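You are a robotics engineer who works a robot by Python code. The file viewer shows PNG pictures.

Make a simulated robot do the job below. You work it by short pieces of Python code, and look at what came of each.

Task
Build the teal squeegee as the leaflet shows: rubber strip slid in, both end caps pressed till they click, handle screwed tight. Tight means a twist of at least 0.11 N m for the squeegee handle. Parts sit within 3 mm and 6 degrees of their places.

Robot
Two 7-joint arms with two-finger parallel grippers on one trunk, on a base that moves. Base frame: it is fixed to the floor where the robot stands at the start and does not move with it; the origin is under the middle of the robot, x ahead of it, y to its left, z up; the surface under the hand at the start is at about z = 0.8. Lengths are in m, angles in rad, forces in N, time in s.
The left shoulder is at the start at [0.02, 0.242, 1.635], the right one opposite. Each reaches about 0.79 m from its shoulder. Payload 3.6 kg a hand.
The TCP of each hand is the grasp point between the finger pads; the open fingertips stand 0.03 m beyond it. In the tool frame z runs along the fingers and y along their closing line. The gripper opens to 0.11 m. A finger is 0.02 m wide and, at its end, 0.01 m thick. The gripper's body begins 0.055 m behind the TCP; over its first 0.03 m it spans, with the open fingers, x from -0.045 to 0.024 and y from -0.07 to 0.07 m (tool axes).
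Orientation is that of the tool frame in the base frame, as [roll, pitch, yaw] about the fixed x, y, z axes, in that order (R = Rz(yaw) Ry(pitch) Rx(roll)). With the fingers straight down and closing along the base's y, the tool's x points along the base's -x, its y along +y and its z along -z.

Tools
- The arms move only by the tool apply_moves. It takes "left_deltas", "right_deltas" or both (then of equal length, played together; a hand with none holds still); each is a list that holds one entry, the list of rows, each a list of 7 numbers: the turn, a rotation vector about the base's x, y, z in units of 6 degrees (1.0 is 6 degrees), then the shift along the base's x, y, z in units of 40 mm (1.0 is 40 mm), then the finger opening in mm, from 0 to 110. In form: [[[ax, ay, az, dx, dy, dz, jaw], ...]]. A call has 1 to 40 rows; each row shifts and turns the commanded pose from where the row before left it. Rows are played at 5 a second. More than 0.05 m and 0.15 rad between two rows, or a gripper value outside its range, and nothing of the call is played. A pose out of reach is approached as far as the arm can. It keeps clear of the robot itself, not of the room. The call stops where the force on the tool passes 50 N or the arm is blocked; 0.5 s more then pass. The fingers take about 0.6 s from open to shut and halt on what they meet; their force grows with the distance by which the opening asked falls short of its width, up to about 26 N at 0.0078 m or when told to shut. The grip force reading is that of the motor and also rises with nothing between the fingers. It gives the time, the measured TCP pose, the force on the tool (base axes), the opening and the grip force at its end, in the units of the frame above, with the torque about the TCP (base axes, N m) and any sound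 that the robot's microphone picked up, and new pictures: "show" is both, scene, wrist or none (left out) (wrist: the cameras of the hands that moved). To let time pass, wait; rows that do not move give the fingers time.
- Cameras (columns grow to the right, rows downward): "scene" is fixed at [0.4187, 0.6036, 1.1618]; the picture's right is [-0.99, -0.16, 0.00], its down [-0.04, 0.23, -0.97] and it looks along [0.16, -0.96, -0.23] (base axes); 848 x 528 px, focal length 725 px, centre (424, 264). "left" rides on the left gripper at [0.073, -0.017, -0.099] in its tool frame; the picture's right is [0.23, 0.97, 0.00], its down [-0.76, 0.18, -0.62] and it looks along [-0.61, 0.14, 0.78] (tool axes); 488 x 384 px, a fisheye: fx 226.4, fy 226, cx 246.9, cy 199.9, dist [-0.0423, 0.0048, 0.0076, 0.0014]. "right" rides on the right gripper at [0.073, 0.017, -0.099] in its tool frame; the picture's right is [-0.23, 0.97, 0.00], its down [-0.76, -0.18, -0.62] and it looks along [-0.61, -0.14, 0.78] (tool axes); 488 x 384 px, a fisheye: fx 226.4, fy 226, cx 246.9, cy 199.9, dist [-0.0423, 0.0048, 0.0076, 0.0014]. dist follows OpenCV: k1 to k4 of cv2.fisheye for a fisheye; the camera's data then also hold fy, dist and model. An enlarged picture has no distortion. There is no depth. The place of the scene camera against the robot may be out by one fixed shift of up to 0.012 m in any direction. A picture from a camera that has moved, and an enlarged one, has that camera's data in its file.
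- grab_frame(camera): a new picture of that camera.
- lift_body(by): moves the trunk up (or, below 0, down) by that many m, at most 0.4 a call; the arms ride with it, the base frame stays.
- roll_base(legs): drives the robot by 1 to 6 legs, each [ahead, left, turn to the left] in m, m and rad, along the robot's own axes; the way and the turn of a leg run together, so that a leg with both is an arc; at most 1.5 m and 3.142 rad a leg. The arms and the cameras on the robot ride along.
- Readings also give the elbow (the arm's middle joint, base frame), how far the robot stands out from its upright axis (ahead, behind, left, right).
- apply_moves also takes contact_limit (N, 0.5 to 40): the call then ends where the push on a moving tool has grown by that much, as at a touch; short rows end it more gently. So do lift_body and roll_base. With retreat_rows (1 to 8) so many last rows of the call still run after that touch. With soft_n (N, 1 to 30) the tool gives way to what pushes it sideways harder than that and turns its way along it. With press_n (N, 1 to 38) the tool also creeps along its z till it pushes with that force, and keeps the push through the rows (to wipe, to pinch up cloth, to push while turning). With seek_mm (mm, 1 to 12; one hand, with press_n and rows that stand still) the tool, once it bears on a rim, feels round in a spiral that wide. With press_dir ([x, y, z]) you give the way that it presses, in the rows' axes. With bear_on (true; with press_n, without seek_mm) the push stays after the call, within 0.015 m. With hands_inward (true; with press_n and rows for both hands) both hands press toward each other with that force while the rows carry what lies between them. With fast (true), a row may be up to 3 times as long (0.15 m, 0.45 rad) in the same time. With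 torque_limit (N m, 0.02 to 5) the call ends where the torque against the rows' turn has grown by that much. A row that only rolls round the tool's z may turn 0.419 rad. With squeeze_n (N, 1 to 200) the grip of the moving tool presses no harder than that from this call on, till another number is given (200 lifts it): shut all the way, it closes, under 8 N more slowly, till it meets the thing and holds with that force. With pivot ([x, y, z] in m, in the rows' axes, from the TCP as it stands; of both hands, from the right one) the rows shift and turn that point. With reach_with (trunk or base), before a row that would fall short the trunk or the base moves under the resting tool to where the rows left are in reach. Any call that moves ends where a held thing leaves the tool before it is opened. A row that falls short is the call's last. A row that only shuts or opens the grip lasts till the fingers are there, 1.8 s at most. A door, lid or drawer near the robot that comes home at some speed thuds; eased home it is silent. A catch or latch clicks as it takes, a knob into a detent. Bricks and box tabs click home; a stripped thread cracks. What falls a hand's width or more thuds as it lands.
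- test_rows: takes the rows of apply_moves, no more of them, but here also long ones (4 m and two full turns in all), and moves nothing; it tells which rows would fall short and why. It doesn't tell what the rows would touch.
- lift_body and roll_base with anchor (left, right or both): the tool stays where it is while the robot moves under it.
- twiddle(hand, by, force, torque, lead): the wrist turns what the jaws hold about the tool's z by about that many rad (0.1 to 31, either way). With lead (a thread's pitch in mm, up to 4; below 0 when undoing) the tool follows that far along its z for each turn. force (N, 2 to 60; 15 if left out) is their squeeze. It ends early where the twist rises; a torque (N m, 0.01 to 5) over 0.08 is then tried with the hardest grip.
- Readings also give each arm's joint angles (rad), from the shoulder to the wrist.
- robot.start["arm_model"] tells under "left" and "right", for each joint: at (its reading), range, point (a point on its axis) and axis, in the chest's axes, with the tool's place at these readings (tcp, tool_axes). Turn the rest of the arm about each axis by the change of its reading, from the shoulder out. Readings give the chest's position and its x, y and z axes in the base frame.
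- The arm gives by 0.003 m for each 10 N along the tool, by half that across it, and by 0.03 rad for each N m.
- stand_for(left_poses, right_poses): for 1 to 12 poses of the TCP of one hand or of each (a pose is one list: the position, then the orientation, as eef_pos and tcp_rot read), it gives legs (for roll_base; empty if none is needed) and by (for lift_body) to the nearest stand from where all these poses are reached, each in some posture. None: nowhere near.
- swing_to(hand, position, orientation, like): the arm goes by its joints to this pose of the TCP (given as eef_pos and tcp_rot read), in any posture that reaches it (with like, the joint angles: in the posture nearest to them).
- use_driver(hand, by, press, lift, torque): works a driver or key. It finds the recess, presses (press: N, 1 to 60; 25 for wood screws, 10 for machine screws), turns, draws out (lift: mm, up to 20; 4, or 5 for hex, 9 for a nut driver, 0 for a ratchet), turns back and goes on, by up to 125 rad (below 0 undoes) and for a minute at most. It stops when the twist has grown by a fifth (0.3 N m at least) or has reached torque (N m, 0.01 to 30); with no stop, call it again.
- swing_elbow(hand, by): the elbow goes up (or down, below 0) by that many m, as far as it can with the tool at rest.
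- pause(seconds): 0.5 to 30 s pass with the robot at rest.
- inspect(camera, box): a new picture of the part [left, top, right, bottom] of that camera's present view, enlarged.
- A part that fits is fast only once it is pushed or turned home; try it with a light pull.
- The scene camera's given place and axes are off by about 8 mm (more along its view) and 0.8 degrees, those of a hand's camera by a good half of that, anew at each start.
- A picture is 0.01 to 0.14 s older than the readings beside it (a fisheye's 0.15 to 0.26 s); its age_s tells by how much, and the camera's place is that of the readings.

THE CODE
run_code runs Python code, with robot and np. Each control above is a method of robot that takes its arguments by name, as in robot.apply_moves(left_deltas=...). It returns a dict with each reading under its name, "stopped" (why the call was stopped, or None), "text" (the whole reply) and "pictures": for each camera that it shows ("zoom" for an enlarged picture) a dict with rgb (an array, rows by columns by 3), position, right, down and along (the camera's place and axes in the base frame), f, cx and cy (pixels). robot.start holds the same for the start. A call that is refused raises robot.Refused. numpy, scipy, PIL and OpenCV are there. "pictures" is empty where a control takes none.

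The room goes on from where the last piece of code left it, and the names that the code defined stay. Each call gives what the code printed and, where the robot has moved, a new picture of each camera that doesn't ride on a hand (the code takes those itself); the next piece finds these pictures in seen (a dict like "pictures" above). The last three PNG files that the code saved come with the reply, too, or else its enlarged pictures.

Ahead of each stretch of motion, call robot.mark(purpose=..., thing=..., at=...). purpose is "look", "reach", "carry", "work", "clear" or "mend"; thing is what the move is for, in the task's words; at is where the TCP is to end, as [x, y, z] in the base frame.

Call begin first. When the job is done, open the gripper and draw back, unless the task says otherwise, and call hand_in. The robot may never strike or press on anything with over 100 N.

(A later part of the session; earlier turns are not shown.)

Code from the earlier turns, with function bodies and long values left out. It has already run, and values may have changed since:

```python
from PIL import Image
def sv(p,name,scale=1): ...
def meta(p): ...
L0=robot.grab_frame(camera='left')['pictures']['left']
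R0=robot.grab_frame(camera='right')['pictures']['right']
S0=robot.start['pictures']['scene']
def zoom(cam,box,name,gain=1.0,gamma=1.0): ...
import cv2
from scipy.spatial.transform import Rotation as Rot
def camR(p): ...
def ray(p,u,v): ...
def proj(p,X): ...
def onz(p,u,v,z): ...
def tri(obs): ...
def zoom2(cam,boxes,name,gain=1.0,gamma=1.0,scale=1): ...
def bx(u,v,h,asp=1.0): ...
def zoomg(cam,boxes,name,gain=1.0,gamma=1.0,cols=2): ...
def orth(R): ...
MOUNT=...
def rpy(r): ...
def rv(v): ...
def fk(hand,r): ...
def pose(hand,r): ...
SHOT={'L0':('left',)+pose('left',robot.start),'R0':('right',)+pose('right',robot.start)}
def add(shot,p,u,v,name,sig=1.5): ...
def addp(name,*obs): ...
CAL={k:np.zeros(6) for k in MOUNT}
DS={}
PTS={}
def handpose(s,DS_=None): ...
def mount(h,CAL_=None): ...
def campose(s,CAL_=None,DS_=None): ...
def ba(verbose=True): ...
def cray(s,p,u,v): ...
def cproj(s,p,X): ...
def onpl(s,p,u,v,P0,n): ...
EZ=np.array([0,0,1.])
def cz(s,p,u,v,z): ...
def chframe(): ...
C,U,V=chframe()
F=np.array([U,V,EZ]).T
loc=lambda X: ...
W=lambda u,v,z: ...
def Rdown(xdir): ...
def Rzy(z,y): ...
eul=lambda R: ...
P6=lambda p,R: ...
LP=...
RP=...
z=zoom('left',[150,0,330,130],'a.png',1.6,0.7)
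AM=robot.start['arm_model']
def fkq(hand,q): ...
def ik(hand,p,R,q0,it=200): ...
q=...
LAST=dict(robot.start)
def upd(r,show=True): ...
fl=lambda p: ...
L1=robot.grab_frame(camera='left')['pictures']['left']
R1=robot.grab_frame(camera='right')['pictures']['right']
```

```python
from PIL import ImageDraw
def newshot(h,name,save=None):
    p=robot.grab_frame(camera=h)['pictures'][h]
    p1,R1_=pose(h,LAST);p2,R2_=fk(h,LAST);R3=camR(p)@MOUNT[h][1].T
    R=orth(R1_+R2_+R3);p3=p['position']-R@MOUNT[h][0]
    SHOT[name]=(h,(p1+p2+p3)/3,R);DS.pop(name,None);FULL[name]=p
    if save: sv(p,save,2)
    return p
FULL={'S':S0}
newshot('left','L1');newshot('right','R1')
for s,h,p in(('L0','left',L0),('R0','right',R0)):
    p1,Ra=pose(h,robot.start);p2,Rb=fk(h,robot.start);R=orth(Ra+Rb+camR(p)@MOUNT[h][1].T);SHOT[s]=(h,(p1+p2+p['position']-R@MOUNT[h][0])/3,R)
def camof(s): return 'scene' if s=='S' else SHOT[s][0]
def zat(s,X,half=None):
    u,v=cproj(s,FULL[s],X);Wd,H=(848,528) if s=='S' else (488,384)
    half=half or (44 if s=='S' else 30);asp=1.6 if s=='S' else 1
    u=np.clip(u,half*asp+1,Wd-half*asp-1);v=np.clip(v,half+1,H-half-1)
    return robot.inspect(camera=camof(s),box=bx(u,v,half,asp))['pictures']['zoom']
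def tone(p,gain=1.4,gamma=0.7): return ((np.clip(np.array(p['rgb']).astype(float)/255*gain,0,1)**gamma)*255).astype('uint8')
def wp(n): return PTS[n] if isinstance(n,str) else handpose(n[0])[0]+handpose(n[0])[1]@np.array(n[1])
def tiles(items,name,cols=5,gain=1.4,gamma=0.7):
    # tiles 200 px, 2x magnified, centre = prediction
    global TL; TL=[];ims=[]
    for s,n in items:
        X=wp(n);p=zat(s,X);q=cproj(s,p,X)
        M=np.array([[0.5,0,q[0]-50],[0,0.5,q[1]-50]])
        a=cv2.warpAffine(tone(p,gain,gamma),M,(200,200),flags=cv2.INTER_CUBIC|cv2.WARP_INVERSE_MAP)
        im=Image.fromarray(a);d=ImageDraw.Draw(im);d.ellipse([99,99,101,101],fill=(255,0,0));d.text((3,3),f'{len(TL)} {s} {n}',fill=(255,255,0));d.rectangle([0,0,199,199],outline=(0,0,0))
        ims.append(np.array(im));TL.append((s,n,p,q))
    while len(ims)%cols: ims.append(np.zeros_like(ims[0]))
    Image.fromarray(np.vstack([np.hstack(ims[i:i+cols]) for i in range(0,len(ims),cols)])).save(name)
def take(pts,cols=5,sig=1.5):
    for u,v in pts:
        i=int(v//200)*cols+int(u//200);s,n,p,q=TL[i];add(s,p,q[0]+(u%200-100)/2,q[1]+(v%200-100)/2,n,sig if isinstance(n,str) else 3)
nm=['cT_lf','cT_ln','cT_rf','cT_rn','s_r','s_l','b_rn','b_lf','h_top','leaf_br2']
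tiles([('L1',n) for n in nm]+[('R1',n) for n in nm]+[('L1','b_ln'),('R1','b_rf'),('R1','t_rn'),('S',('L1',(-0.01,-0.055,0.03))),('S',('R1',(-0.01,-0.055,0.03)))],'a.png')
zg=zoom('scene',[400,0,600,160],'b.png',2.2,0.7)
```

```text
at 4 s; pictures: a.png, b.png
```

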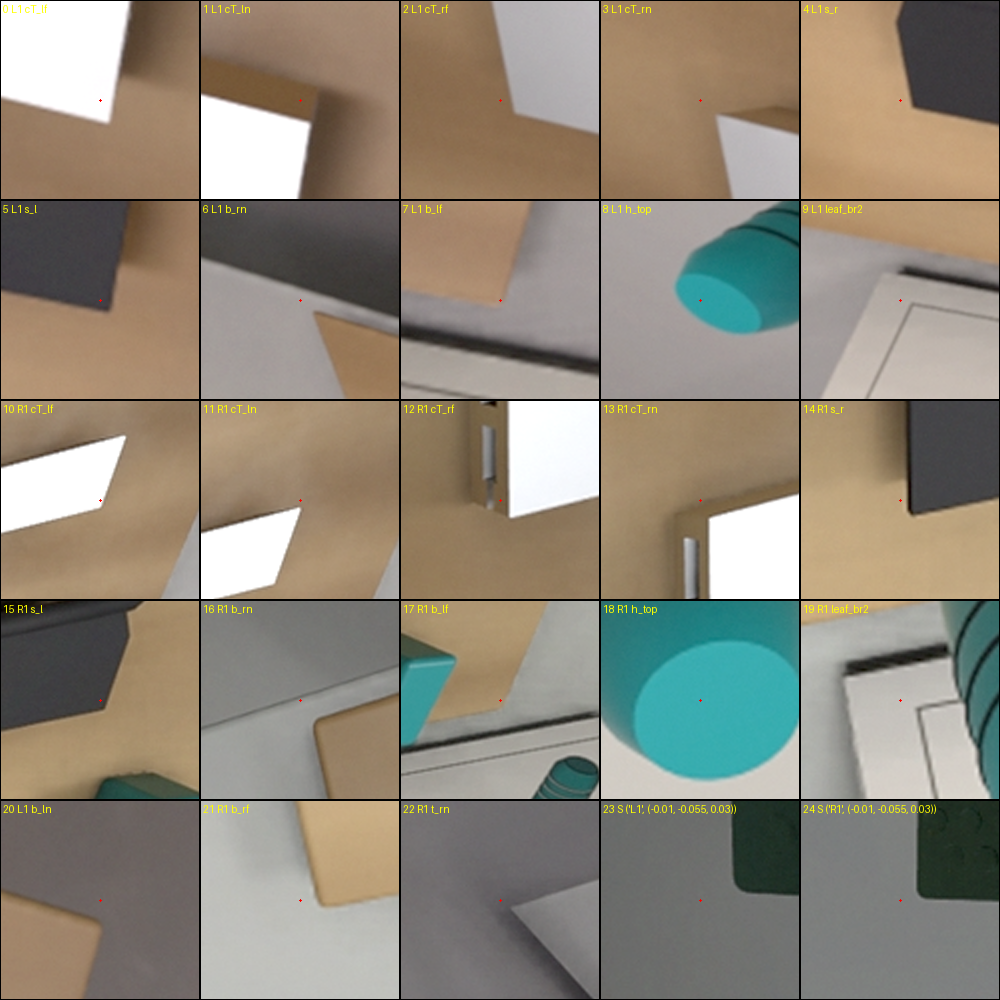

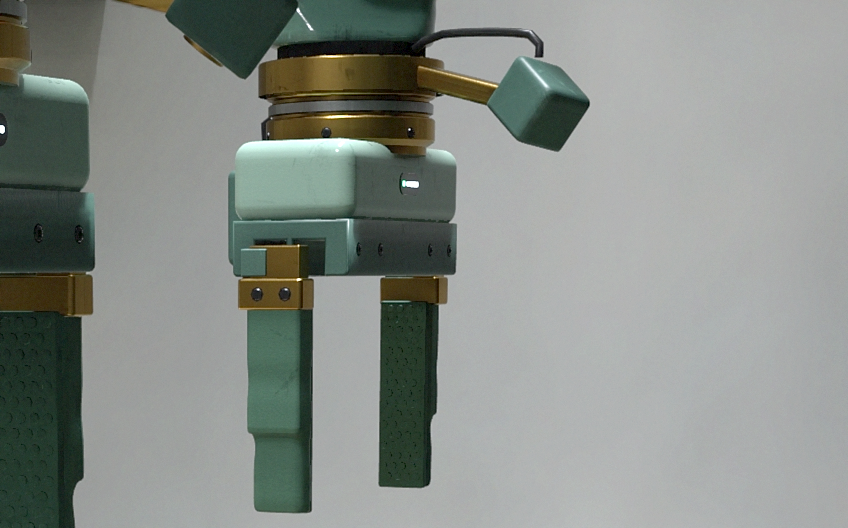

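```python
take([(109,123),(310,123),(514,113),(717,114),(913,107),(110,311),(313,312),(499,307),(718,304),(912,304),(101,508),(301,507),(510,517),(709,518),(912,515),(104,710),(313,720),(503,708),(718,710),(919,708),(103,922),(318,907),(510,907)])
take([(734,891),(917,897)])
ba()
C,U,V=chframe();F=np.array([U,V,EZ]).T;print(C,U,V)
print({n:loc(PTS[n]) for n in PTS})
robot.mark(purpose='reach',thing='rubber strip',at=fl(W(124,-45,26)))
r=upd(robot.lift_body(by=-0.17))
```

```text
scene [-0.0082  0.0013  0.0078  0.0114 -0.0069 -0.0175]
left [ 0.0085  0.0033  0.0001 -0.0006 -0.0028  0.    ]
right [-0.0027 -0.0019  0.0004 -0.0055  0.0091 -0.0063]
L0 [ 0.0007 -0.0005 -0.0004  0.0001 -0.     -0.0002]
L1 [-0.0009  0.      0.0004 -0.0001 -0.      0.0001]
R0 [ 0.0012  0.0005 -0.0002  0.0004 -0.0002  0.0003]
R1 [-0.0009 -0.0001  0.0002 -0.      0.0005 -0.0001]
b_lf [ 0.7803 -0.0171  0.811 ]
b_ln [0.4982 0.0813 0.811 ]
b_rf [ 0.6419 -0.4127  0.8111]
b_rn [ 0.3603 -0.3137  0.811 ]
cB_ln [ 0.5571 -0.0132  0.8111]
cB_rn [ 0.4845 -0.2198  0.8112]
cT_lf [ 0.5815 -0.0213  0.8334]
cT_ln [ 0.5569 -0.0127  0.8335]
cT_rf [ 0.5091 -0.2289  0.8334]
cT_rn [ 0.4845 -0.2203  0.8334]
h_top [ 0.6103 -0.3383  0.9464]
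leaf_br2 [ 0.6745 -0.3702  0.8112]
leaf_tr [ 0.8096 -0.4266  1.0653]
leaf_tr2 [ 0.7983 -0.4136  1.0384]
s_l [ 0.6999 -0.0636  0.8275]
s_r [ 0.6283 -0.2688  0.8275]
t_rn [ 0.2063 -0.7379  0.7998]
rms 0.4895324973340254
[ 0.533  -0.1208  0.8224] [ 0.9442 -0.3293  0.    ] [0.3293 0.9442 0.    ]
{'b_lf': array([199.4 , 179.38, -11.39]), 'b_ln': array([-99.42, 179.33, -11.4 ]), 'b_rf': array([ 198.93, -239.74,  -11.33]), 'b_rn': array([ -99.56, -239.  ,  -11.4 ]), 'cB_ln': array([-12.74, 109.56, -11.32]), 'cB_rn': array([ -13.2 , -109.44,  -11.25]), 'cT_lf': array([ 13.03, 109.9 ,  11.  ]), 'cT_ln': array([-13.03, 109.97,  11.03]), 'cT_rf': array([  13.01, -109.94,   11.01]), 'cT_rn': array([ -13.01, -109.94,   10.96]), 'h_top': array([ 144.66, -179.88,  123.93]), 'leaf_br2': array([ 215.78, -188.91,  -11.21]), 'leaf_tr': array([ 361.88, -197.6 ,  242.89]), 'leaf_tr2': array([ 346.94, -189.1 ,  216.  ]), 's_l': array([138.81, 108.97,   5.04]), 's_r': array([ 138.72, -108.33,    5.07]), 't_rn': array([-105.27, -690.25,  -22.59])}
clock: 6.4
left_eef_pos: [0.5609, 0.0117, 0.9464]
left_tcp_rot: [-3.14, 0.0, 2.809]
left_ft_force: [0.3, -0.7, 0.0]
left_torque: [0.01, 0.0, 0.01]
left_opening: 0.11
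left_grasp_force: 0.0
left_joint angles: [0.122, -0.017, -0.503, 1.492, 0.675, -1.951, 1.14]
left_elbow: [0.3658, 0.2272, 1.1567]
right_eef_pos: [0.4775, -0.3413, 0.9452]
right_tcp_rot: [3.14, -0.001, 2.809]
right_ft_force: [0.6, -0.6, 0.1]
right_torque: [0.03, 0.02, -0.01]
right_opening: 0.1099
right_grasp_force: 0.1
right_joint angles: [0.133, -0.061, 0.19, 1.478, 0.546, -1.936, 0.445]
right_elbow: [0.2252, -0.2042, 1.1589]
trunk travel left (down, up): [-0.578, 0.185]
robot x, y, heading: [0.214, 0.0431, -0.332]
stands out: [0.429, 0.301, 0.303, 0.348]
chest position: [0.219, 0.0418, 1.4657]
chest axes: [[0.945, -0.3268, -0.01], [0.3268, 0.9451, 0.0], [0.0095, -0.0033, 0.9999]]
at 6 s; pictures: scene
```

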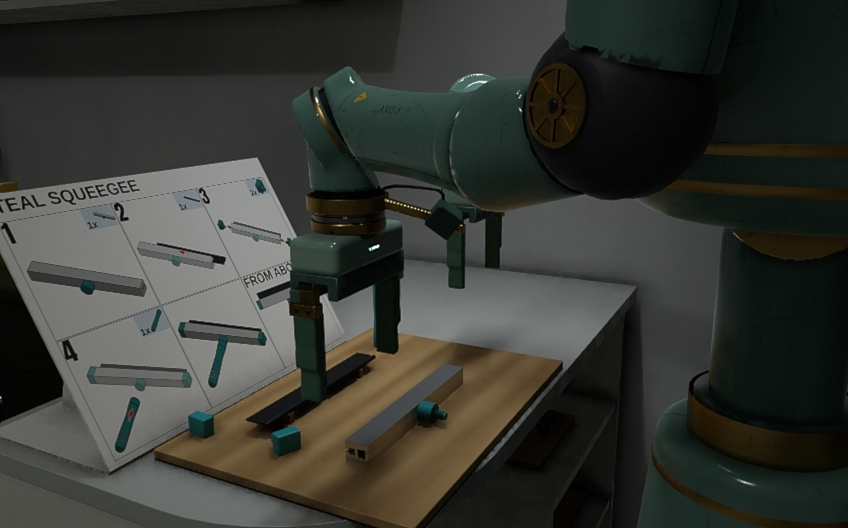

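```python
r=upd(robot.lift_body(by=-0.175,anchor='both'))
newshot('left','L2','l.png');newshot('right','R2','r.png')
nm=['cT_lf','cT_ln','cT_rf','cT_rn','s_l']
tiles([('L2',n) for n in nm]+[('R2',n) for n in nm]+[('L2','s_r'),('L2','b_ln'),('L2','b_rn'),('R2','s_r'),('R2','t_rn')],'a.png')
```

```text
clock: 7.5
left_eef_pos: [0.5614, 0.0115, 0.946]
left_tcp_rot: [-3.139, 0.0, 2.809]
left_ft_force: [-0.3, 0.2, -0.1]
left_torque: [0.01, -0.01, -0.01]
left_opening: 0.11
left_grasp_force: 0.1
left_joint angles: [0.105, -0.045, -0.464, 1.59, 0.71, -2.087, 1.175]
left_elbow: [0.361, 0.2193, 1.1303]
right_eef_pos: [0.4773, -0.3409, 0.9454]
right_tcp_rot: [3.14, -0.001, 2.809]
right_ft_force: [1.6, -0.4, 0.7]
right_torque: [-0.03, 0.02, 0.02]
right_opening: 0.1099
right_grasp_force: 0.1
right_joint angles: [0.134, -0.099, 0.222, 1.583, 0.576, -2.068, 0.476]
right_elbow: [0.2275, -0.1941, 1.1326]
right hand out of reach, approached as far as the arm can: row 1
trunk travel left (down, up): [-0.552, 0.211]
robot x, y, heading: [0.214, 0.0431, -0.332]
stands out: [0.429, 0.301, 0.3, 0.348]
chest position: [0.2191, 0.0418, 1.438]
chest axes: [[0.945, -0.3268, -0.0147], [0.3268, 0.9451, 0.0], [0.0139, -0.0048, 0.9999]]
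at 8 s; pictures: scene, l.png, r.png, a.png
```

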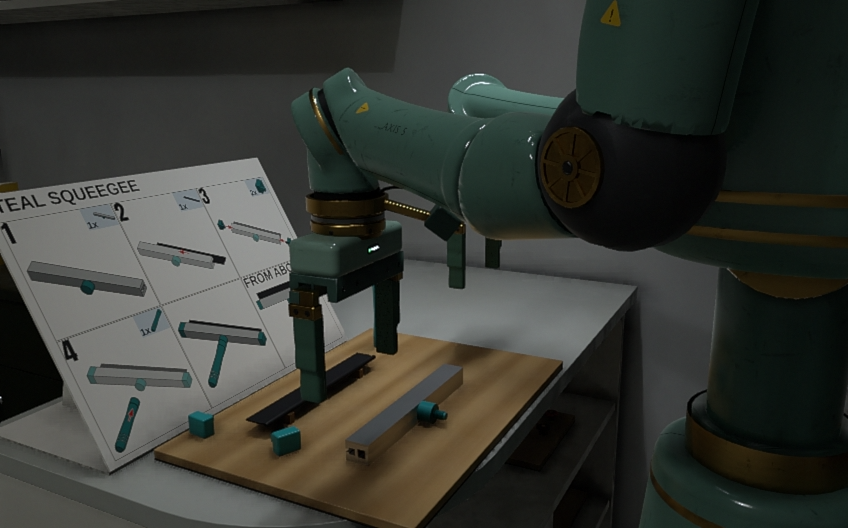

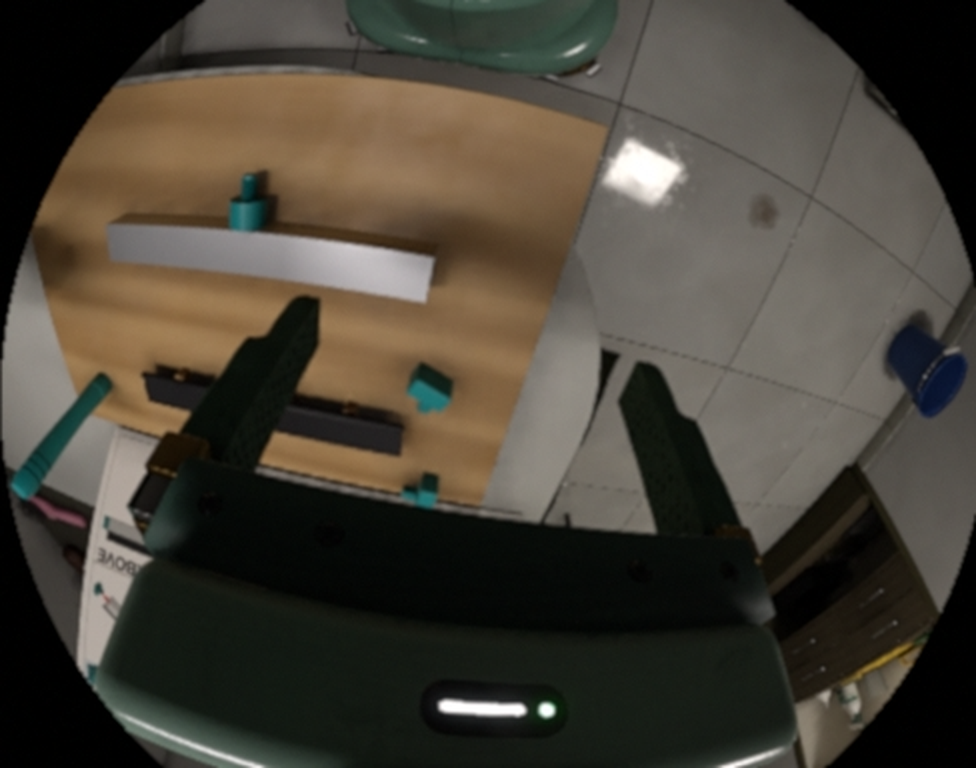

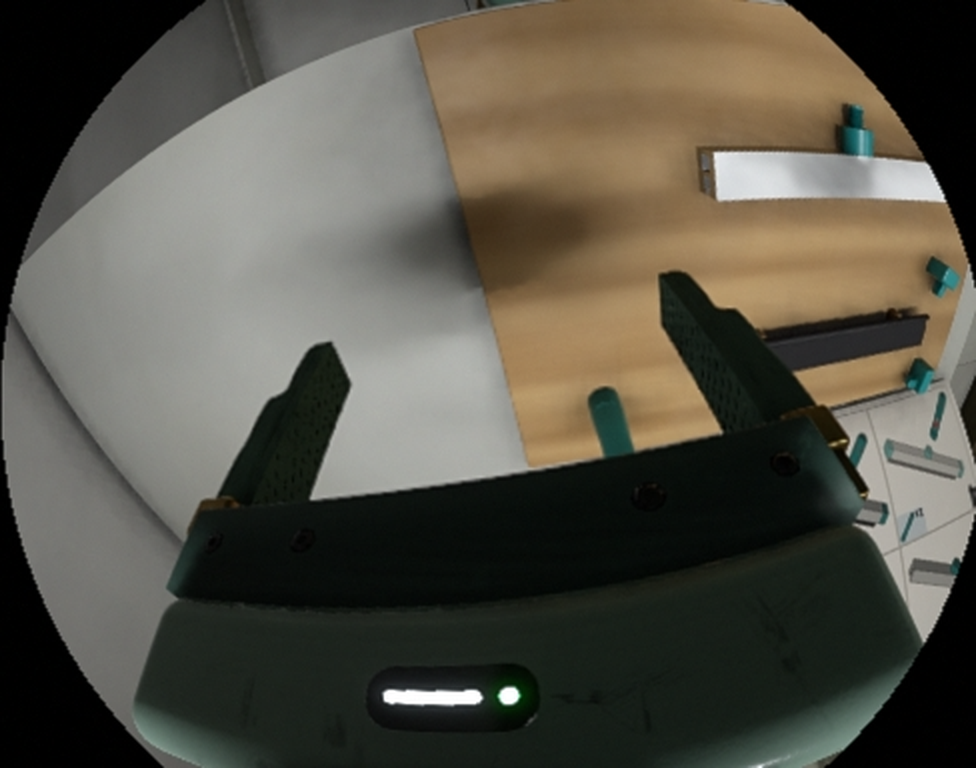

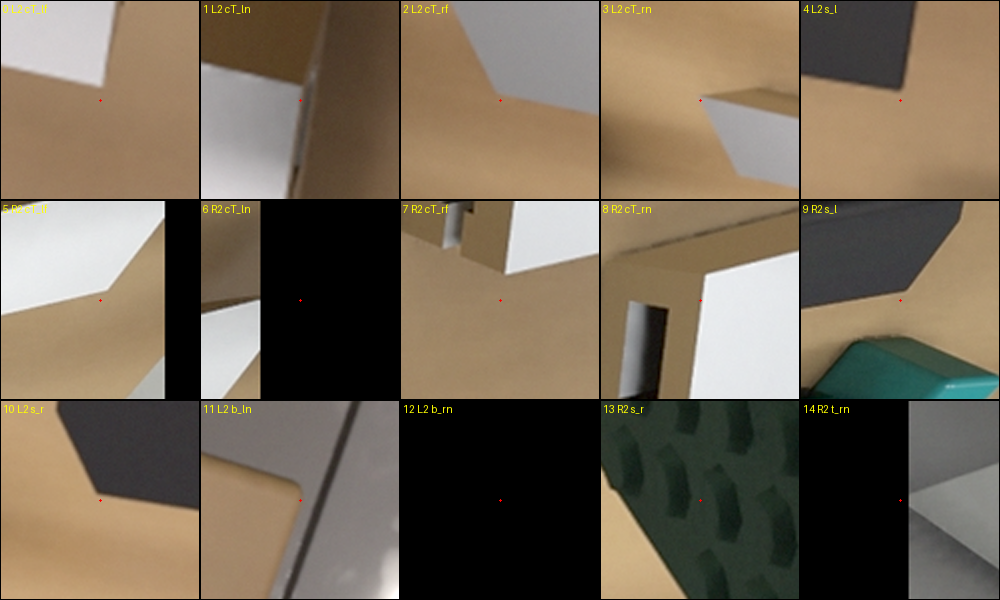

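```python
take([(103,87),(303,86),(498,95),(700,96),(902,91),(107,291),(505,275),(705,275),(907,291),(97,493),(303,487)])
ba(False);print(CAL,DS)
C,U,V=chframe();F=np.array([U,V,EZ]).T;print(C,U,V)
from scipy.interpolate import CubicSpline, PchipInterpolator
from scipy.spatial.transform import Slerp
CMD={'left':list(handpose('L2'))+[110.],'right':list(handpose('R2'))+[110.]}
def path(hand,wps,n,start=None,ease=True):
    # wps: list of (pos, R or None, jaw or None); smooth path, n rows
    p0,R0_,j0=start or CMD[hand];P=[np.array(p0)];Rs=[R0_];J=[j0]
    for p,R,j in wps:
        P.append(P[-1] if p is None else np.array(p));Rs.append(Rs[-1] if R is None else R);J.append(J[-1] if j is None else j)
    d=[np.linalg.norm(P[i+1]-P[i])+0.15*Rot.from_matrix(Rs[i+1]@Rs[i].T).magnitude()+1e-5 for i in range(len(P)-1)]
    s=np.r_[0,np.cumsum(d)];s/=s[-1]
    t=np.linspace(0,1,n+1)
    if ease: t=0.4*t+0.6*(3*t**2-2*t**3)
    t=np.clip(t,0,1)
    Pp=PchipInterpolator(s,np.array(P)@F)(t)@F.T;Rr=Slerp(s,Rot.from_matrix(np.array(Rs)))(t);Jj=np.interp(t,s,J)
    rows=[[float(a) for a in list((Rr[i+1]*Rr[i].inv()).as_rotvec()/np.radians(6))+list((Pp[i+1]-Pp[i])/0.04)+[Jj[i+1]]] for i in range(n)]
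    return rows,[P[-1],Rs[-1],J[-1]]
def brief(r,hands=('left','right')):
    print('t',r.get('clock'),'stopped',r['stopped'],'chest z',LAST['chest position'][2])
    for h in hands:
        p,R=pose(h,LAST);p2,R2=fk(h,LAST)
        print(h,'read',loc(p),'fk',loc(p2),'cmd',loc(CMD[h][0]),'rot err',np.round(F.T@Rot.from_matrix(orth(R+R2)@CMD[h][1].T).as_rotvec(),4))
        print('   F',np.round(F.T@np.array(LAST[h+'_ft_force']),1),'T',np.round(F.T@np.array(LAST[h+'_torque']),2),'open',LAST[h+'_opening'],'grip',LAST[h+'_grasp_force'],'q',LAST[h+'_joint angles'],'elbow',np.round(loc(np.array(LAST[h+'_elbow']))))
    for l in r['text'].split('\n'):
        if not any(l.startswith(k+':') for k in robot.start): print('  >',l)
def go(n,left=None,right=None,test=False,hold=0,ease=True,**kw):
    a={};e={}
    for h,w in(('left',left),('right',right)):
        if w is not None:
            rows,e[h]=path(h,w,n,ease=ease);rows+=[[0,0,0,0,0,0,rows[-1][6]]]*hold;a[h+'_deltas']=[rows]
    if test: print(robot.test_rows(**a)['text']);return
    r=upd(robot.apply_moves(**a,**kw),False);CMD.update(e);brief(r,list(e));return r
wR=[(W(52,-125,120),Rdown(-U-V),60),(W(124,-45,100),Rdown(-V),46)]
go(13,right=wR,test=True)
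go(18,right=wR+[(W(124,-45,26),None,None)],test=True)
```

```text
rms 0.4572436336894944
{'left': array([ 0.0084,  0.0033, -0.    , -0.0007, -0.0019,  0.0004]), 'right': array([-0.0029, -0.0019,  0.0004, -0.006 ,  0.0104, -0.0059]), 'scene': array([-0.0082,  0.0008,  0.0077,  0.0115, -0.0062, -0.0182])} {'L0': array([ 0.0005, -0.0004, -0.0004,  0.0002,  0.    , -0.0002]), 'R0': array([ 0.0008,  0.0008, -0.0002,  0.0004, -0.0002,  0.0004]), 'L1': array([-0.0014,  0.0001,  0.0002, -0.0001,  0.0001,  0.    ]), 'R1': array([-0.0016,  0.0002,  0.    ,  0.    ,  0.0006,  0.    ]), 'L2': array([ 0.0002, -0.0002,  0.0002, -0.0001, -0.0001,  0.0001]), 'R2': array([ 0.0009, -0.0005,  0.0001, -0.0001, -0.0002, -0.0003])}
[ 0.5321 -0.1205  0.8226] [ 0.944  -0.3298  0.    ] [0.3298 0.944  0.    ]
every row is in reach
right hand would fall short: row 17, 18 (row 17: the arm is stretched; short by 0.009 m and 0.0 rad; the last pose is in reach with the trunk moved by -0.1 m; with reach_with the robot looks for a place from which the rows are in reach)
at 8 s; pictures: scene
```

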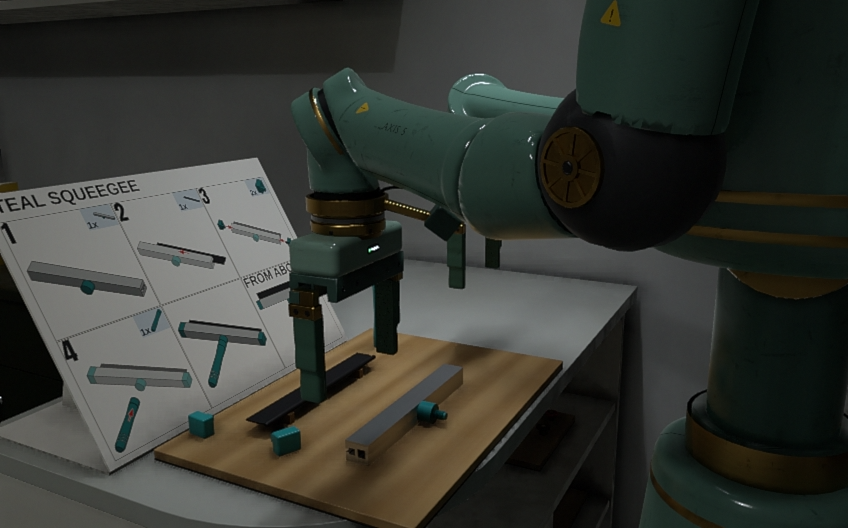

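```python
robot.mark(purpose='reach',thing='rubber strip',at=fl(W(124,-45,26)))
r=go(13,right=[(W(52,-125,122),Rdown(-U-V),60),(W(124,-45,120),Rdown(-V),46)])
if r['stopped'] is None:
    r=upd(robot.lift_body(by=-0.06),False)
    for h in CMD: CMD[h][0]=CMD[h][0]-0.06*EZ
    brief(r)
newshot('left','L3');newshot('right','R3','r.png')
tiles([('R3',n) for n in ['cT_rf','cT_rn','s_r','leaf_br2']]+[('L3',n) for n in ['cT_lf','cT_ln','cT_rf','cT_rn','b_ln']],'a.png')
```

```text
Traceback (most recent call last):
  File "code19", line 3, in <module>
    r=go(13,right=[(W(52,-125,122),Rdown(-U-V),60),(W(124,-45,120),Rdown(-V),46)])
  File "code18", line 35, in go
    r=upd(robot.apply_moves(**a,**kw),False);CMD.update(e);brief(r,list(e));return r
          ~~~~~~~~~~~~~~~~~^^^^^^^^^^
Refused: row 6 steps farther than a row can; nothing moved
at 8 s; pictures: scene
```

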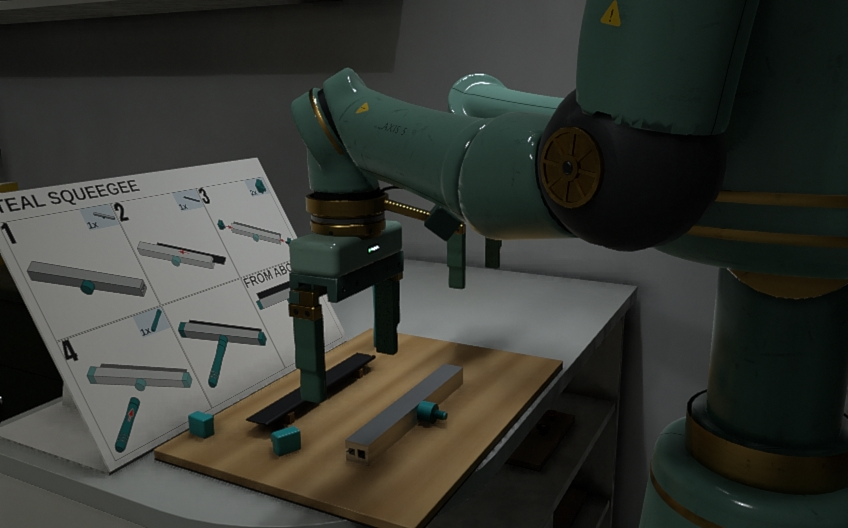

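```python
r=go(15,right=[(W(52,-125,122),Rdown(-U-V),60),(W(124,-45,120),Rdown(-V),46)])
if r['stopped'] is None:
    r=upd(robot.lift_body(by=-0.06),False)
    for h in CMD: CMD[h][0]=CMD[h][0]-0.06*EZ
    brief(r)
newshot('left','L3');newshot('right','R3','r.png')
tiles([('R3',n) for n in ['cT_rf','cT_rn','s_r','cB_rn']]+[('L3',n) for n in ['cT_lf','cT_ln','cT_rf','cT_rn','b_ln']],'a.png')
```

```text
t 11.1 stopped None chest z 1.4381
right read [124.93 -46.63 120.21] fk [122.72 -44.42 119.77] cmd [124. -45. 120.] rot err [-0.0061  0.0012 -0.001 ]
   F [ 0.1  0.3 -0.1] T [-0.01 -0.03  0.  ] open 0.045 grip 0.1 q [0.585, -0.093, -0.433, 0.904, 0.7, -1.768, -0.62] elbow [-136. -149.  367.]
  > right joints allow a turn about the tool's z of: [1.396, -2.618]
t 12.4 stopped None chest z 1.3781
left read [-15.4  134.    62.91] fk [-15.55 133.63  64.19] cmd [-15.87 134.42  63.86] rot err [ 0.0001 -0.0001  0.0008]
   F [-1.3 -0.2  0.8] T [-0.04 -0.   -0.01] open 0.11 grip 0.0 q [0.101, -0.047, -0.464, 1.613, 0.705, -2.096, 1.18] elbow [-275.  265.  247.]
right read [123.41 -44.72  59.81] fk [123.83 -46.15  59.68] cmd [124. -45.  60.] rot err [-0.0052  0.0019 -0.0027]
   F [-0.8  0.1 -0.1] T [ 0.01  0.01 -0.03] open 0.045 grip 0.0 q [0.557, -0.12, -0.358, 0.955, 0.639, -1.801, -0.639] elbow [-141. -146.  302.]
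at 12 s; pictures: scene, r.png, a.png
```

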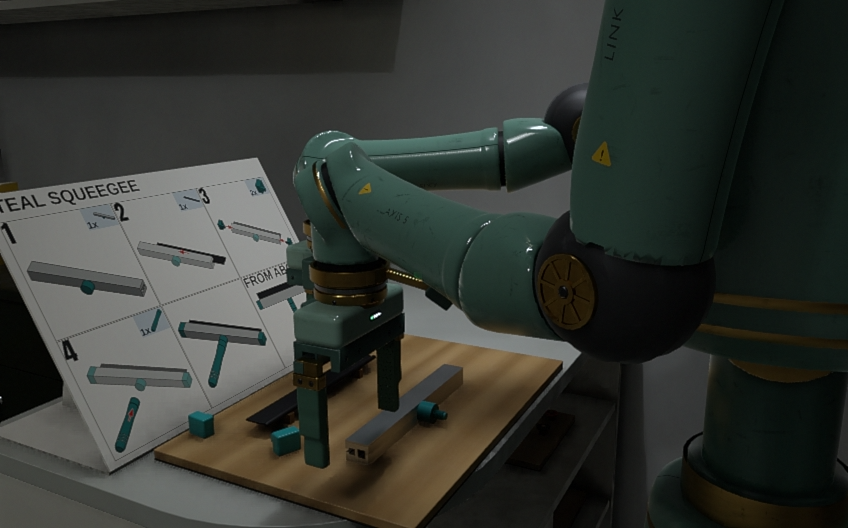

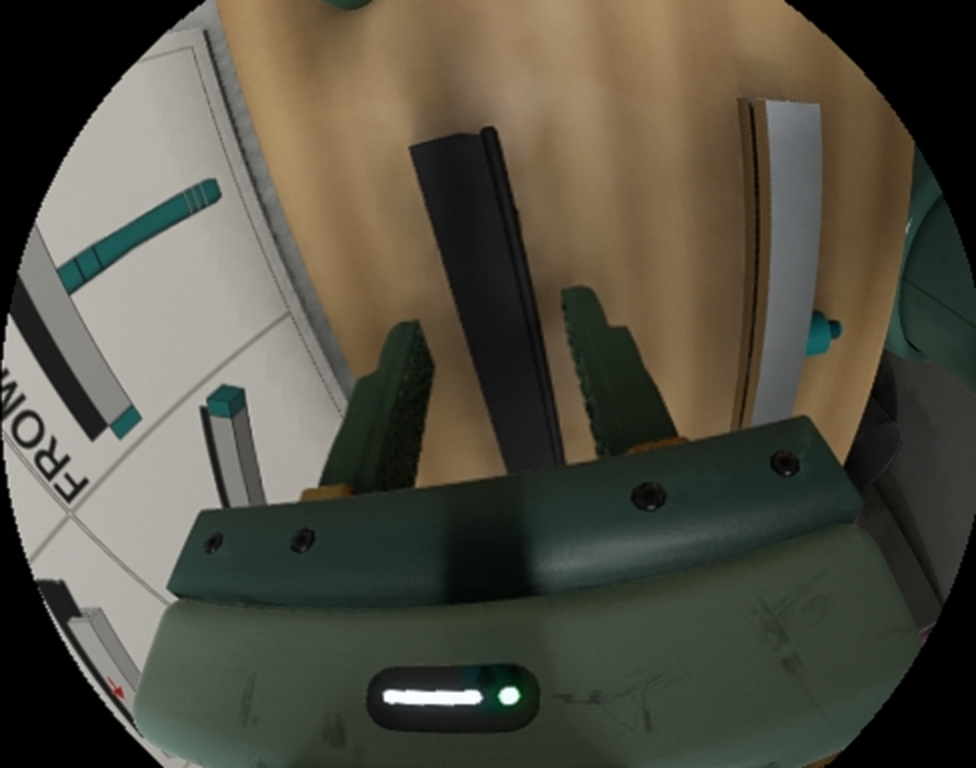

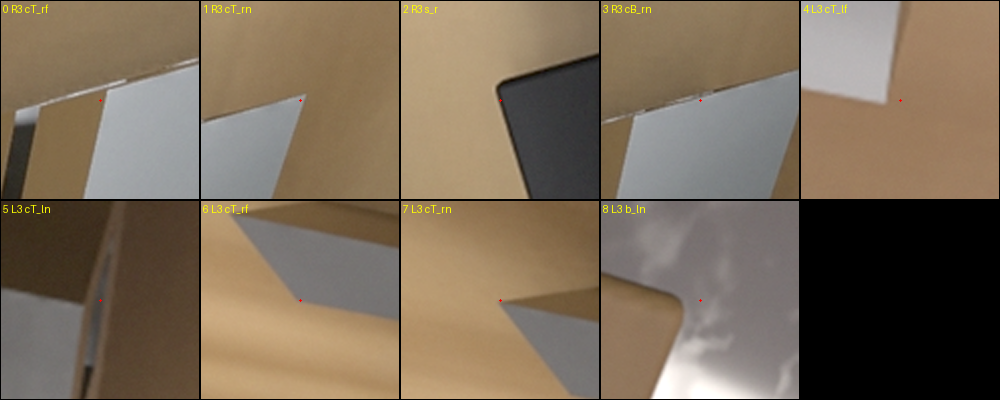

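```python
take([(107,91),(306,95),(497,90),(886,104),(83,306),(297,300),(499,302),(686,298)])
ba(False);print(CAL,DS['R3'],DS['L3'])
C,U,V=chframe();F=np.array([U,V,EZ]).T;print(C,U,V)
def sync(h,s): CMD[h][0],CMD[h][1]=handpose(s)
sync('right','R3');sync('left','L3')
print(loc(CMD['right'][0]),F.T@CMD['right'][1],loc(CMD['left'][0]),loc(PTS['s_r']),loc(PTS['s_l']))
go(4,right=[(W(124,-45,27),Rdown(-V),46)],test=True)
go(30,right=[(W(124,-45,27),Rdown(-V),46),(W(115,-50,70),None,None),(W(45,-140,85),None,None),(W(18,-280,23),None,None)],left=[(W(-24,0,23),Rdown(-U),40)],test=True)
go(30,right=[(W(18,-280,23),Rdown(-V),None),(W(8,-120,23),None,0)],left=[(W(-24,0,23),Rdown(-U),20)],test=True)
ZR4=zoom('right',[195,50,295,150],'a.png',2.5,0.6)
```

```text
rms 0.4464958325451356
{'left': array([ 0.0084,  0.0034,  0.    , -0.0003, -0.002 ,  0.0009]), 'right': array([-0.003 , -0.0019,  0.0005, -0.0058,  0.0102, -0.0056]), 'scene': array([-0.0079,  0.0003,  0.0075,  0.0112, -0.0063, -0.0186])} [ 0.0001  0.0002 -0.0003  0.     -0.0001 -0.    ] [-0.0001  0.0005  0.      0.0001  0.     -0.0005]
[ 0.5321 -0.1207  0.8228] [ 0.9439 -0.3302  0.    ] [0.3302 0.9439 0.    ]
[123.82 -45.44  59.6 ] [[-0.0016 -1.     -0.0015]
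 [-1.      0.0016 -0.0053]
 [ 0.0053  0.0015 -1.    ]] [-16.04 134.5   63.83] [ 138.49 -108.26    5.01] [138.48 108.86   4.98]
every row is in reach
every row is in reach
every row is in reach
at 12 s; pictures: scene, a.png
```

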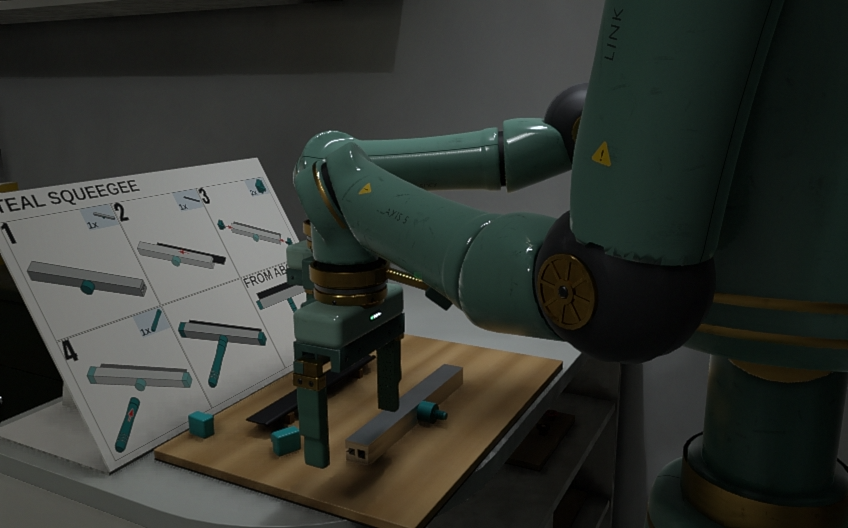

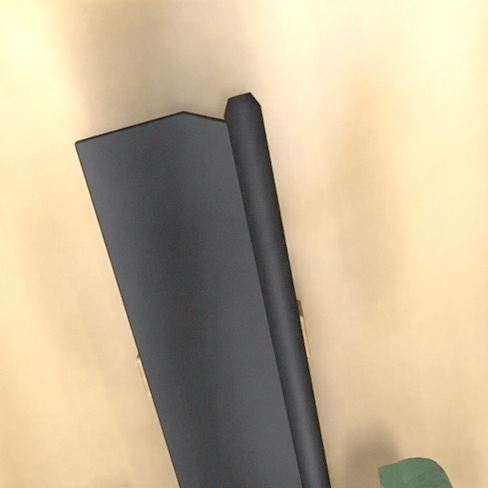

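```python
zz=C[2]+0.004
e=[loc(cz('R3',ZR4,u,v,zz)) for u,v in [(75,143),(177,487),(262,106),(329,487),(240,95),(224,110),(184,111),(226,120)]];print(np.array(e))
uc=np.mean([a[0] for a in e[:4]]);print(uc)
r=go(4,right=[(W(uc,-45,27),Rdown(-V),42)])
if r['stopped'] is None:
    r=go(1,right=[(None,None,0)],squeeze_n=20)
newshot('right','R4','r.png')
ZR5=zoom('right',[185,45,315,215],'a.png',2.2,0.6)
ZS8=zoom('scene',[240,410,320,460],'b.png',2.2,0.6)
```

```text
[[ 138.61 -108.37    4.  ]
 [ 139.26  -48.2     4.  ]
 [ 108.59 -106.41    4.  ]
 [ 109.23  -41.22    4.  ]
 [ 111.6  -108.54    4.  ]
 [ 114.47 -107.24    4.  ]
 [ 120.58 -108.52    4.  ]
 [ 114.48 -105.92    4.  ]]
123.92250000000001
t 13.6 stopped None chest z 1.378
right read [124.1  -44.94  27.63] fk [124.41 -46.3   26.42] cmd [123.92 -45.    27.  ] rot err [ 0.0053 -0.0013 -0.0032]
   F [ 0.1  0.8 -0.3] T [-0.01  0.02  0.03] open 0.0418 grip 0.1 q [0.6, -0.117, -0.401, 0.773, 0.604, -1.6, -0.717] elbow [-132. -144.  310.]
  > right joints allow a turn about the tool's z of: [1.745, -2.443]
t 14.7 stopped None chest z 1.378
right read [123.91 -44.69  27.23] fk [124.   -46.39  25.89] cmd [123.92 -45.    27.  ] rot err [ 0.0052 -0.0002 -0.0036]
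   F [-0.   0.1  0.9] T [-0.04  0.05 -0.01] open 0.0289 grip 17.9 q [0.6, -0.117, -0.401, 0.771, 0.604, -1.599, -0.717] elbow [-132. -144.  310.]
  > left_mean force: [0.11, -0.07, 0.0]
  > right_mean force: [-0.22, -0.02, 0.18]
  > right joints allow a turn about the tool's z of: [1.745, -2.443]
at 15 s; pictures: scene, r.png, a.png, b.png
```

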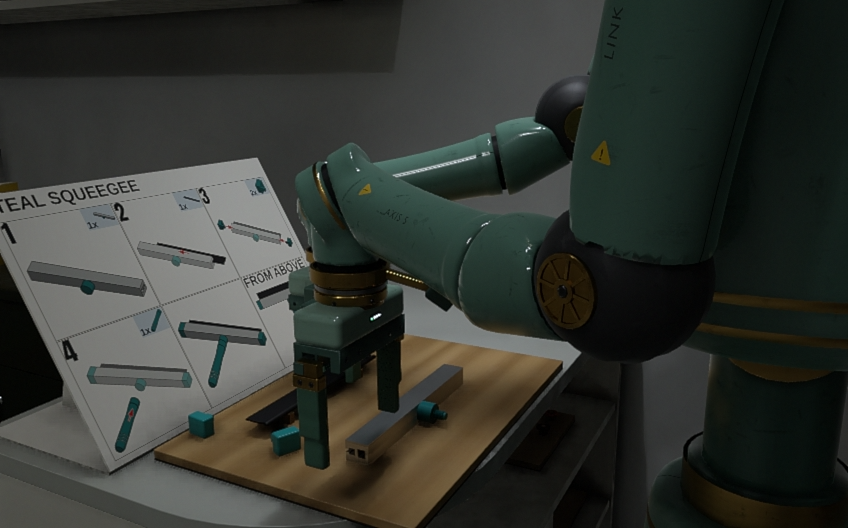

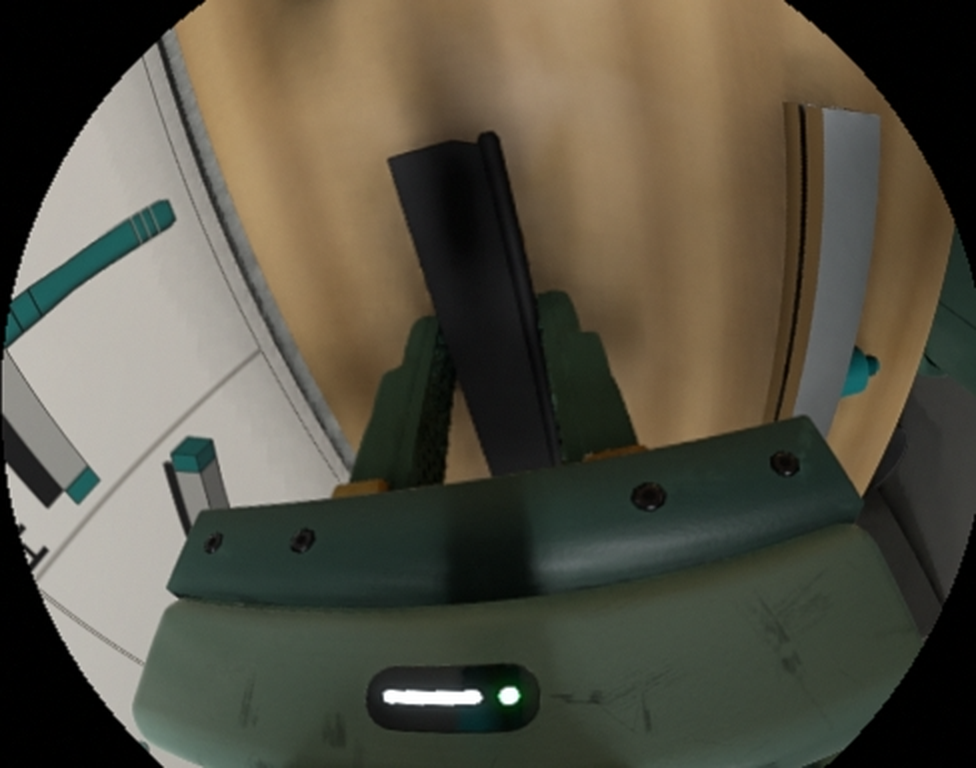

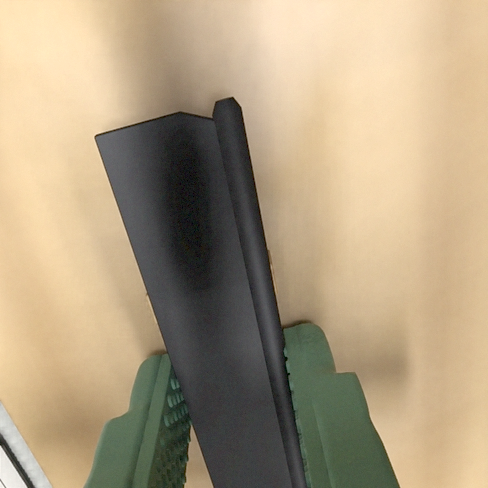

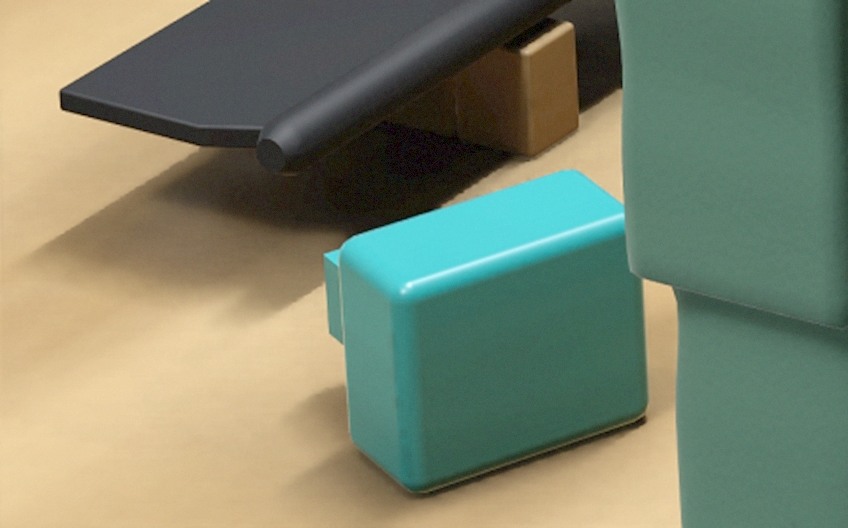

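```python
p,R=handpose('R4');print(loc(p))
TIP_T=R.T@(W(111.7,108.6,4.4)-p);REAR_T=R.T@(W(111.3,-108.5,3.9)-p);print(TIP_T,REAR_T)
robot.mark(purpose='carry',thing='rubber strip',at=fl(W(18,-279,23)))
wR=[(W(118,-48,66),None,None),(W(48,-130,88),None,None),(W(20,-264,57),None,None),(W(18,-279,23),None,None)]
wL=[(W(-25,8,56),Rdown(-U),38),(W(-25.5,0,44),None,36),(W(-25.5,0,23),None,34)]
go(20,right=wR,left=wL,test=True)
r=go(20,right=wR,left=wL)
newshot('left','L5','l.png');newshot('right','R5','r.png')
ZR6=zoom('right',[185,45,315,215],'a.png',2.2,0.6)
```

```text
[124.18 -46.04  26.6 ]
[-0.1545  0.0129  0.0231] [0.0626 0.0127 0.0223]
every row is in reach
t 19.2 stopped None chest z 1.3781
left read [-25.22   0.92  23.03] fk [-23.52  -0.52  23.06] cmd [-25.5   0.   23. ] rot err [-0.0013 -0.0017  0.0057]
   F [-1.1 -0.2 -0.3] T [ 0.   -0.03  0.  ] open 0.035 grip 0.1 q [0.412, -0.133, -1.0, 1.122, 0.785, -1.737, 1.489] elbow [-194.  225.  278.]
right read [  17.1  -279.95   22.33] fk [  18.06 -280.08   23.94] cmd [  18. -279.   23.] rot err [ 0.0048 -0.002  -0.0017]
   F [ 0.1  1.  -0.7] T [ 0.04 -0.02 -0.03] open 0.0289 grip 18.2 q [0.108, 0.283, -0.054, 1.447, 0.867, -1.829, -0.974] elbow [-268. -279.  257.]
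  > left joints allow a turn about the tool's z of: [4.712, 0.0]
  > right joints allow a turn about the tool's z of: [1.92, -2.269]
at 19 s; pictures: scene, l.png, r.png, a.png
```

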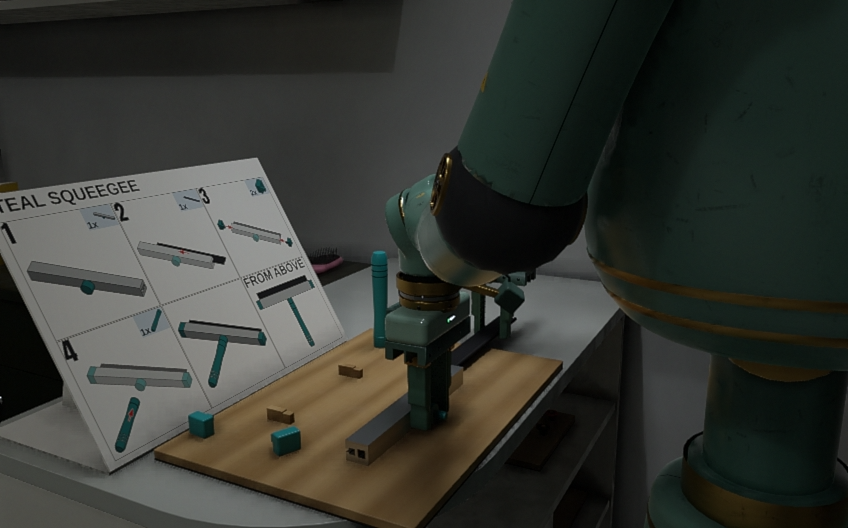

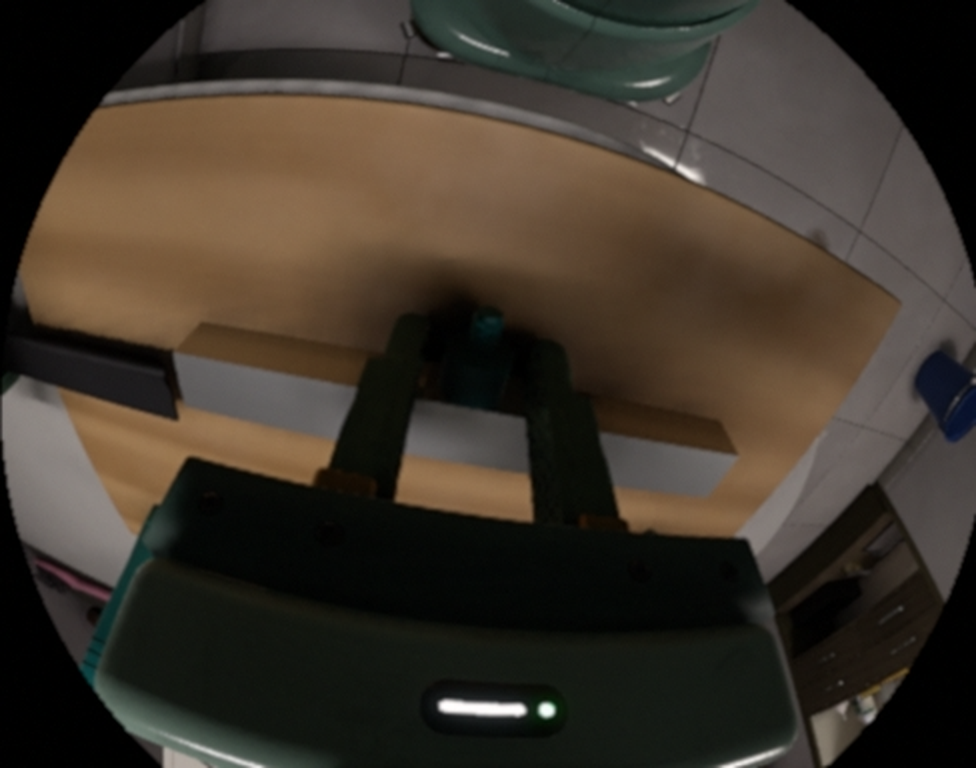

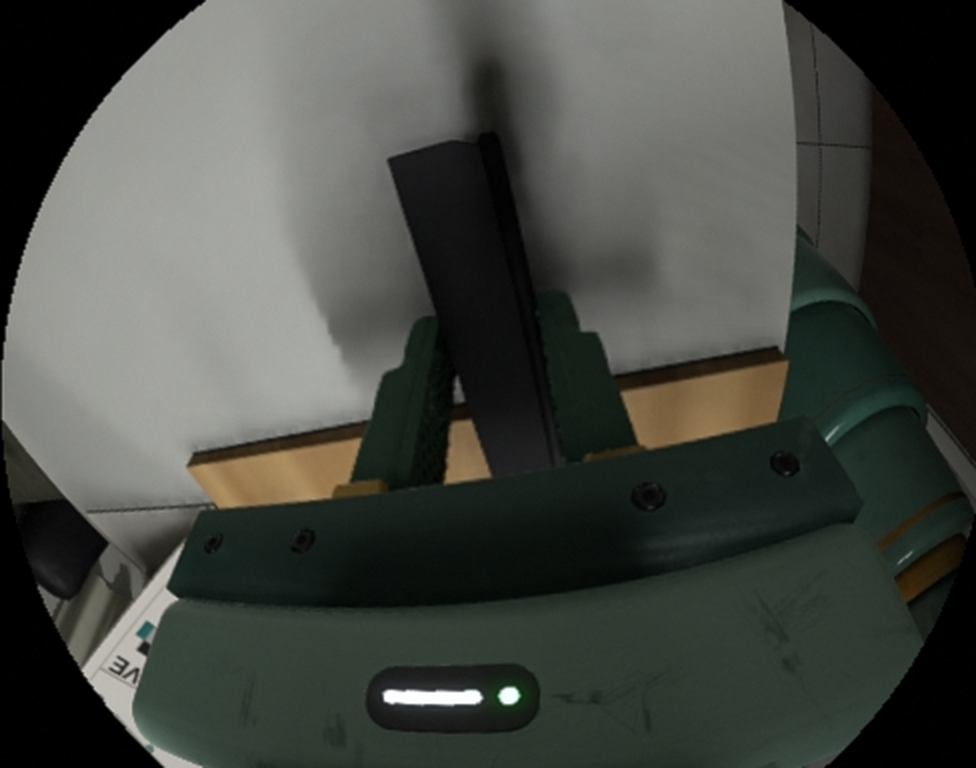

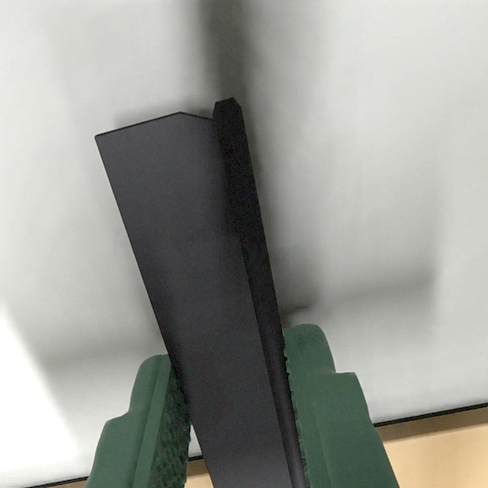

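```python
robot.mark(purpose='reach',thing='squeegee channel',at=fl(W(-25.5,0,23)))
r=go(1,left=[(None,None,0)],squeeze_n=22)
newshot('left','L6');newshot('right','R6')
ZL6=zoom('left',[62,155,112,215],'a.png',2.2,0.6)
ZS6=zoom('scene',[420,330,520,392],'b.png',2.5,0.6)
tiles([('L6',n) for n in ['cT_lf','cT_ln','cT_rf','cT_rn','b_ln']]+[('S',n) for n in ['cT_lf','cT_ln','cT_rn','cB_rn']]+[('R6','b_rn'),('R6','b_rf'),('L6','cB_rn'),('L6','cB_ln')],'c.png')
```

```text
t 20.2 stopped None chest z 1.3781
left read [-25.48   1.36  23.03] fk [-24.17  -0.48  23.1 ] cmd [-25.5   0.   23. ] rot err [-0.0007  0.0024  0.0053]
   F [-0.1 -0.  -0.5] T [ 0.02 -0.02  0.  ] open 0.0212 grip 20.2 q [0.41, -0.133, -0.998, 1.124, 0.787, -1.74, 1.489] elbow [-194.  225.  278.]
  > left_mean force: [-0.09, -0.03, -0.09]
  > right_mean force: [0.24, 0.12, -0.11]
  > left joints allow a turn about the tool's z of: [4.712, 0.0]
at 20 s; pictures: scene, a.png, b.png, c.png
```

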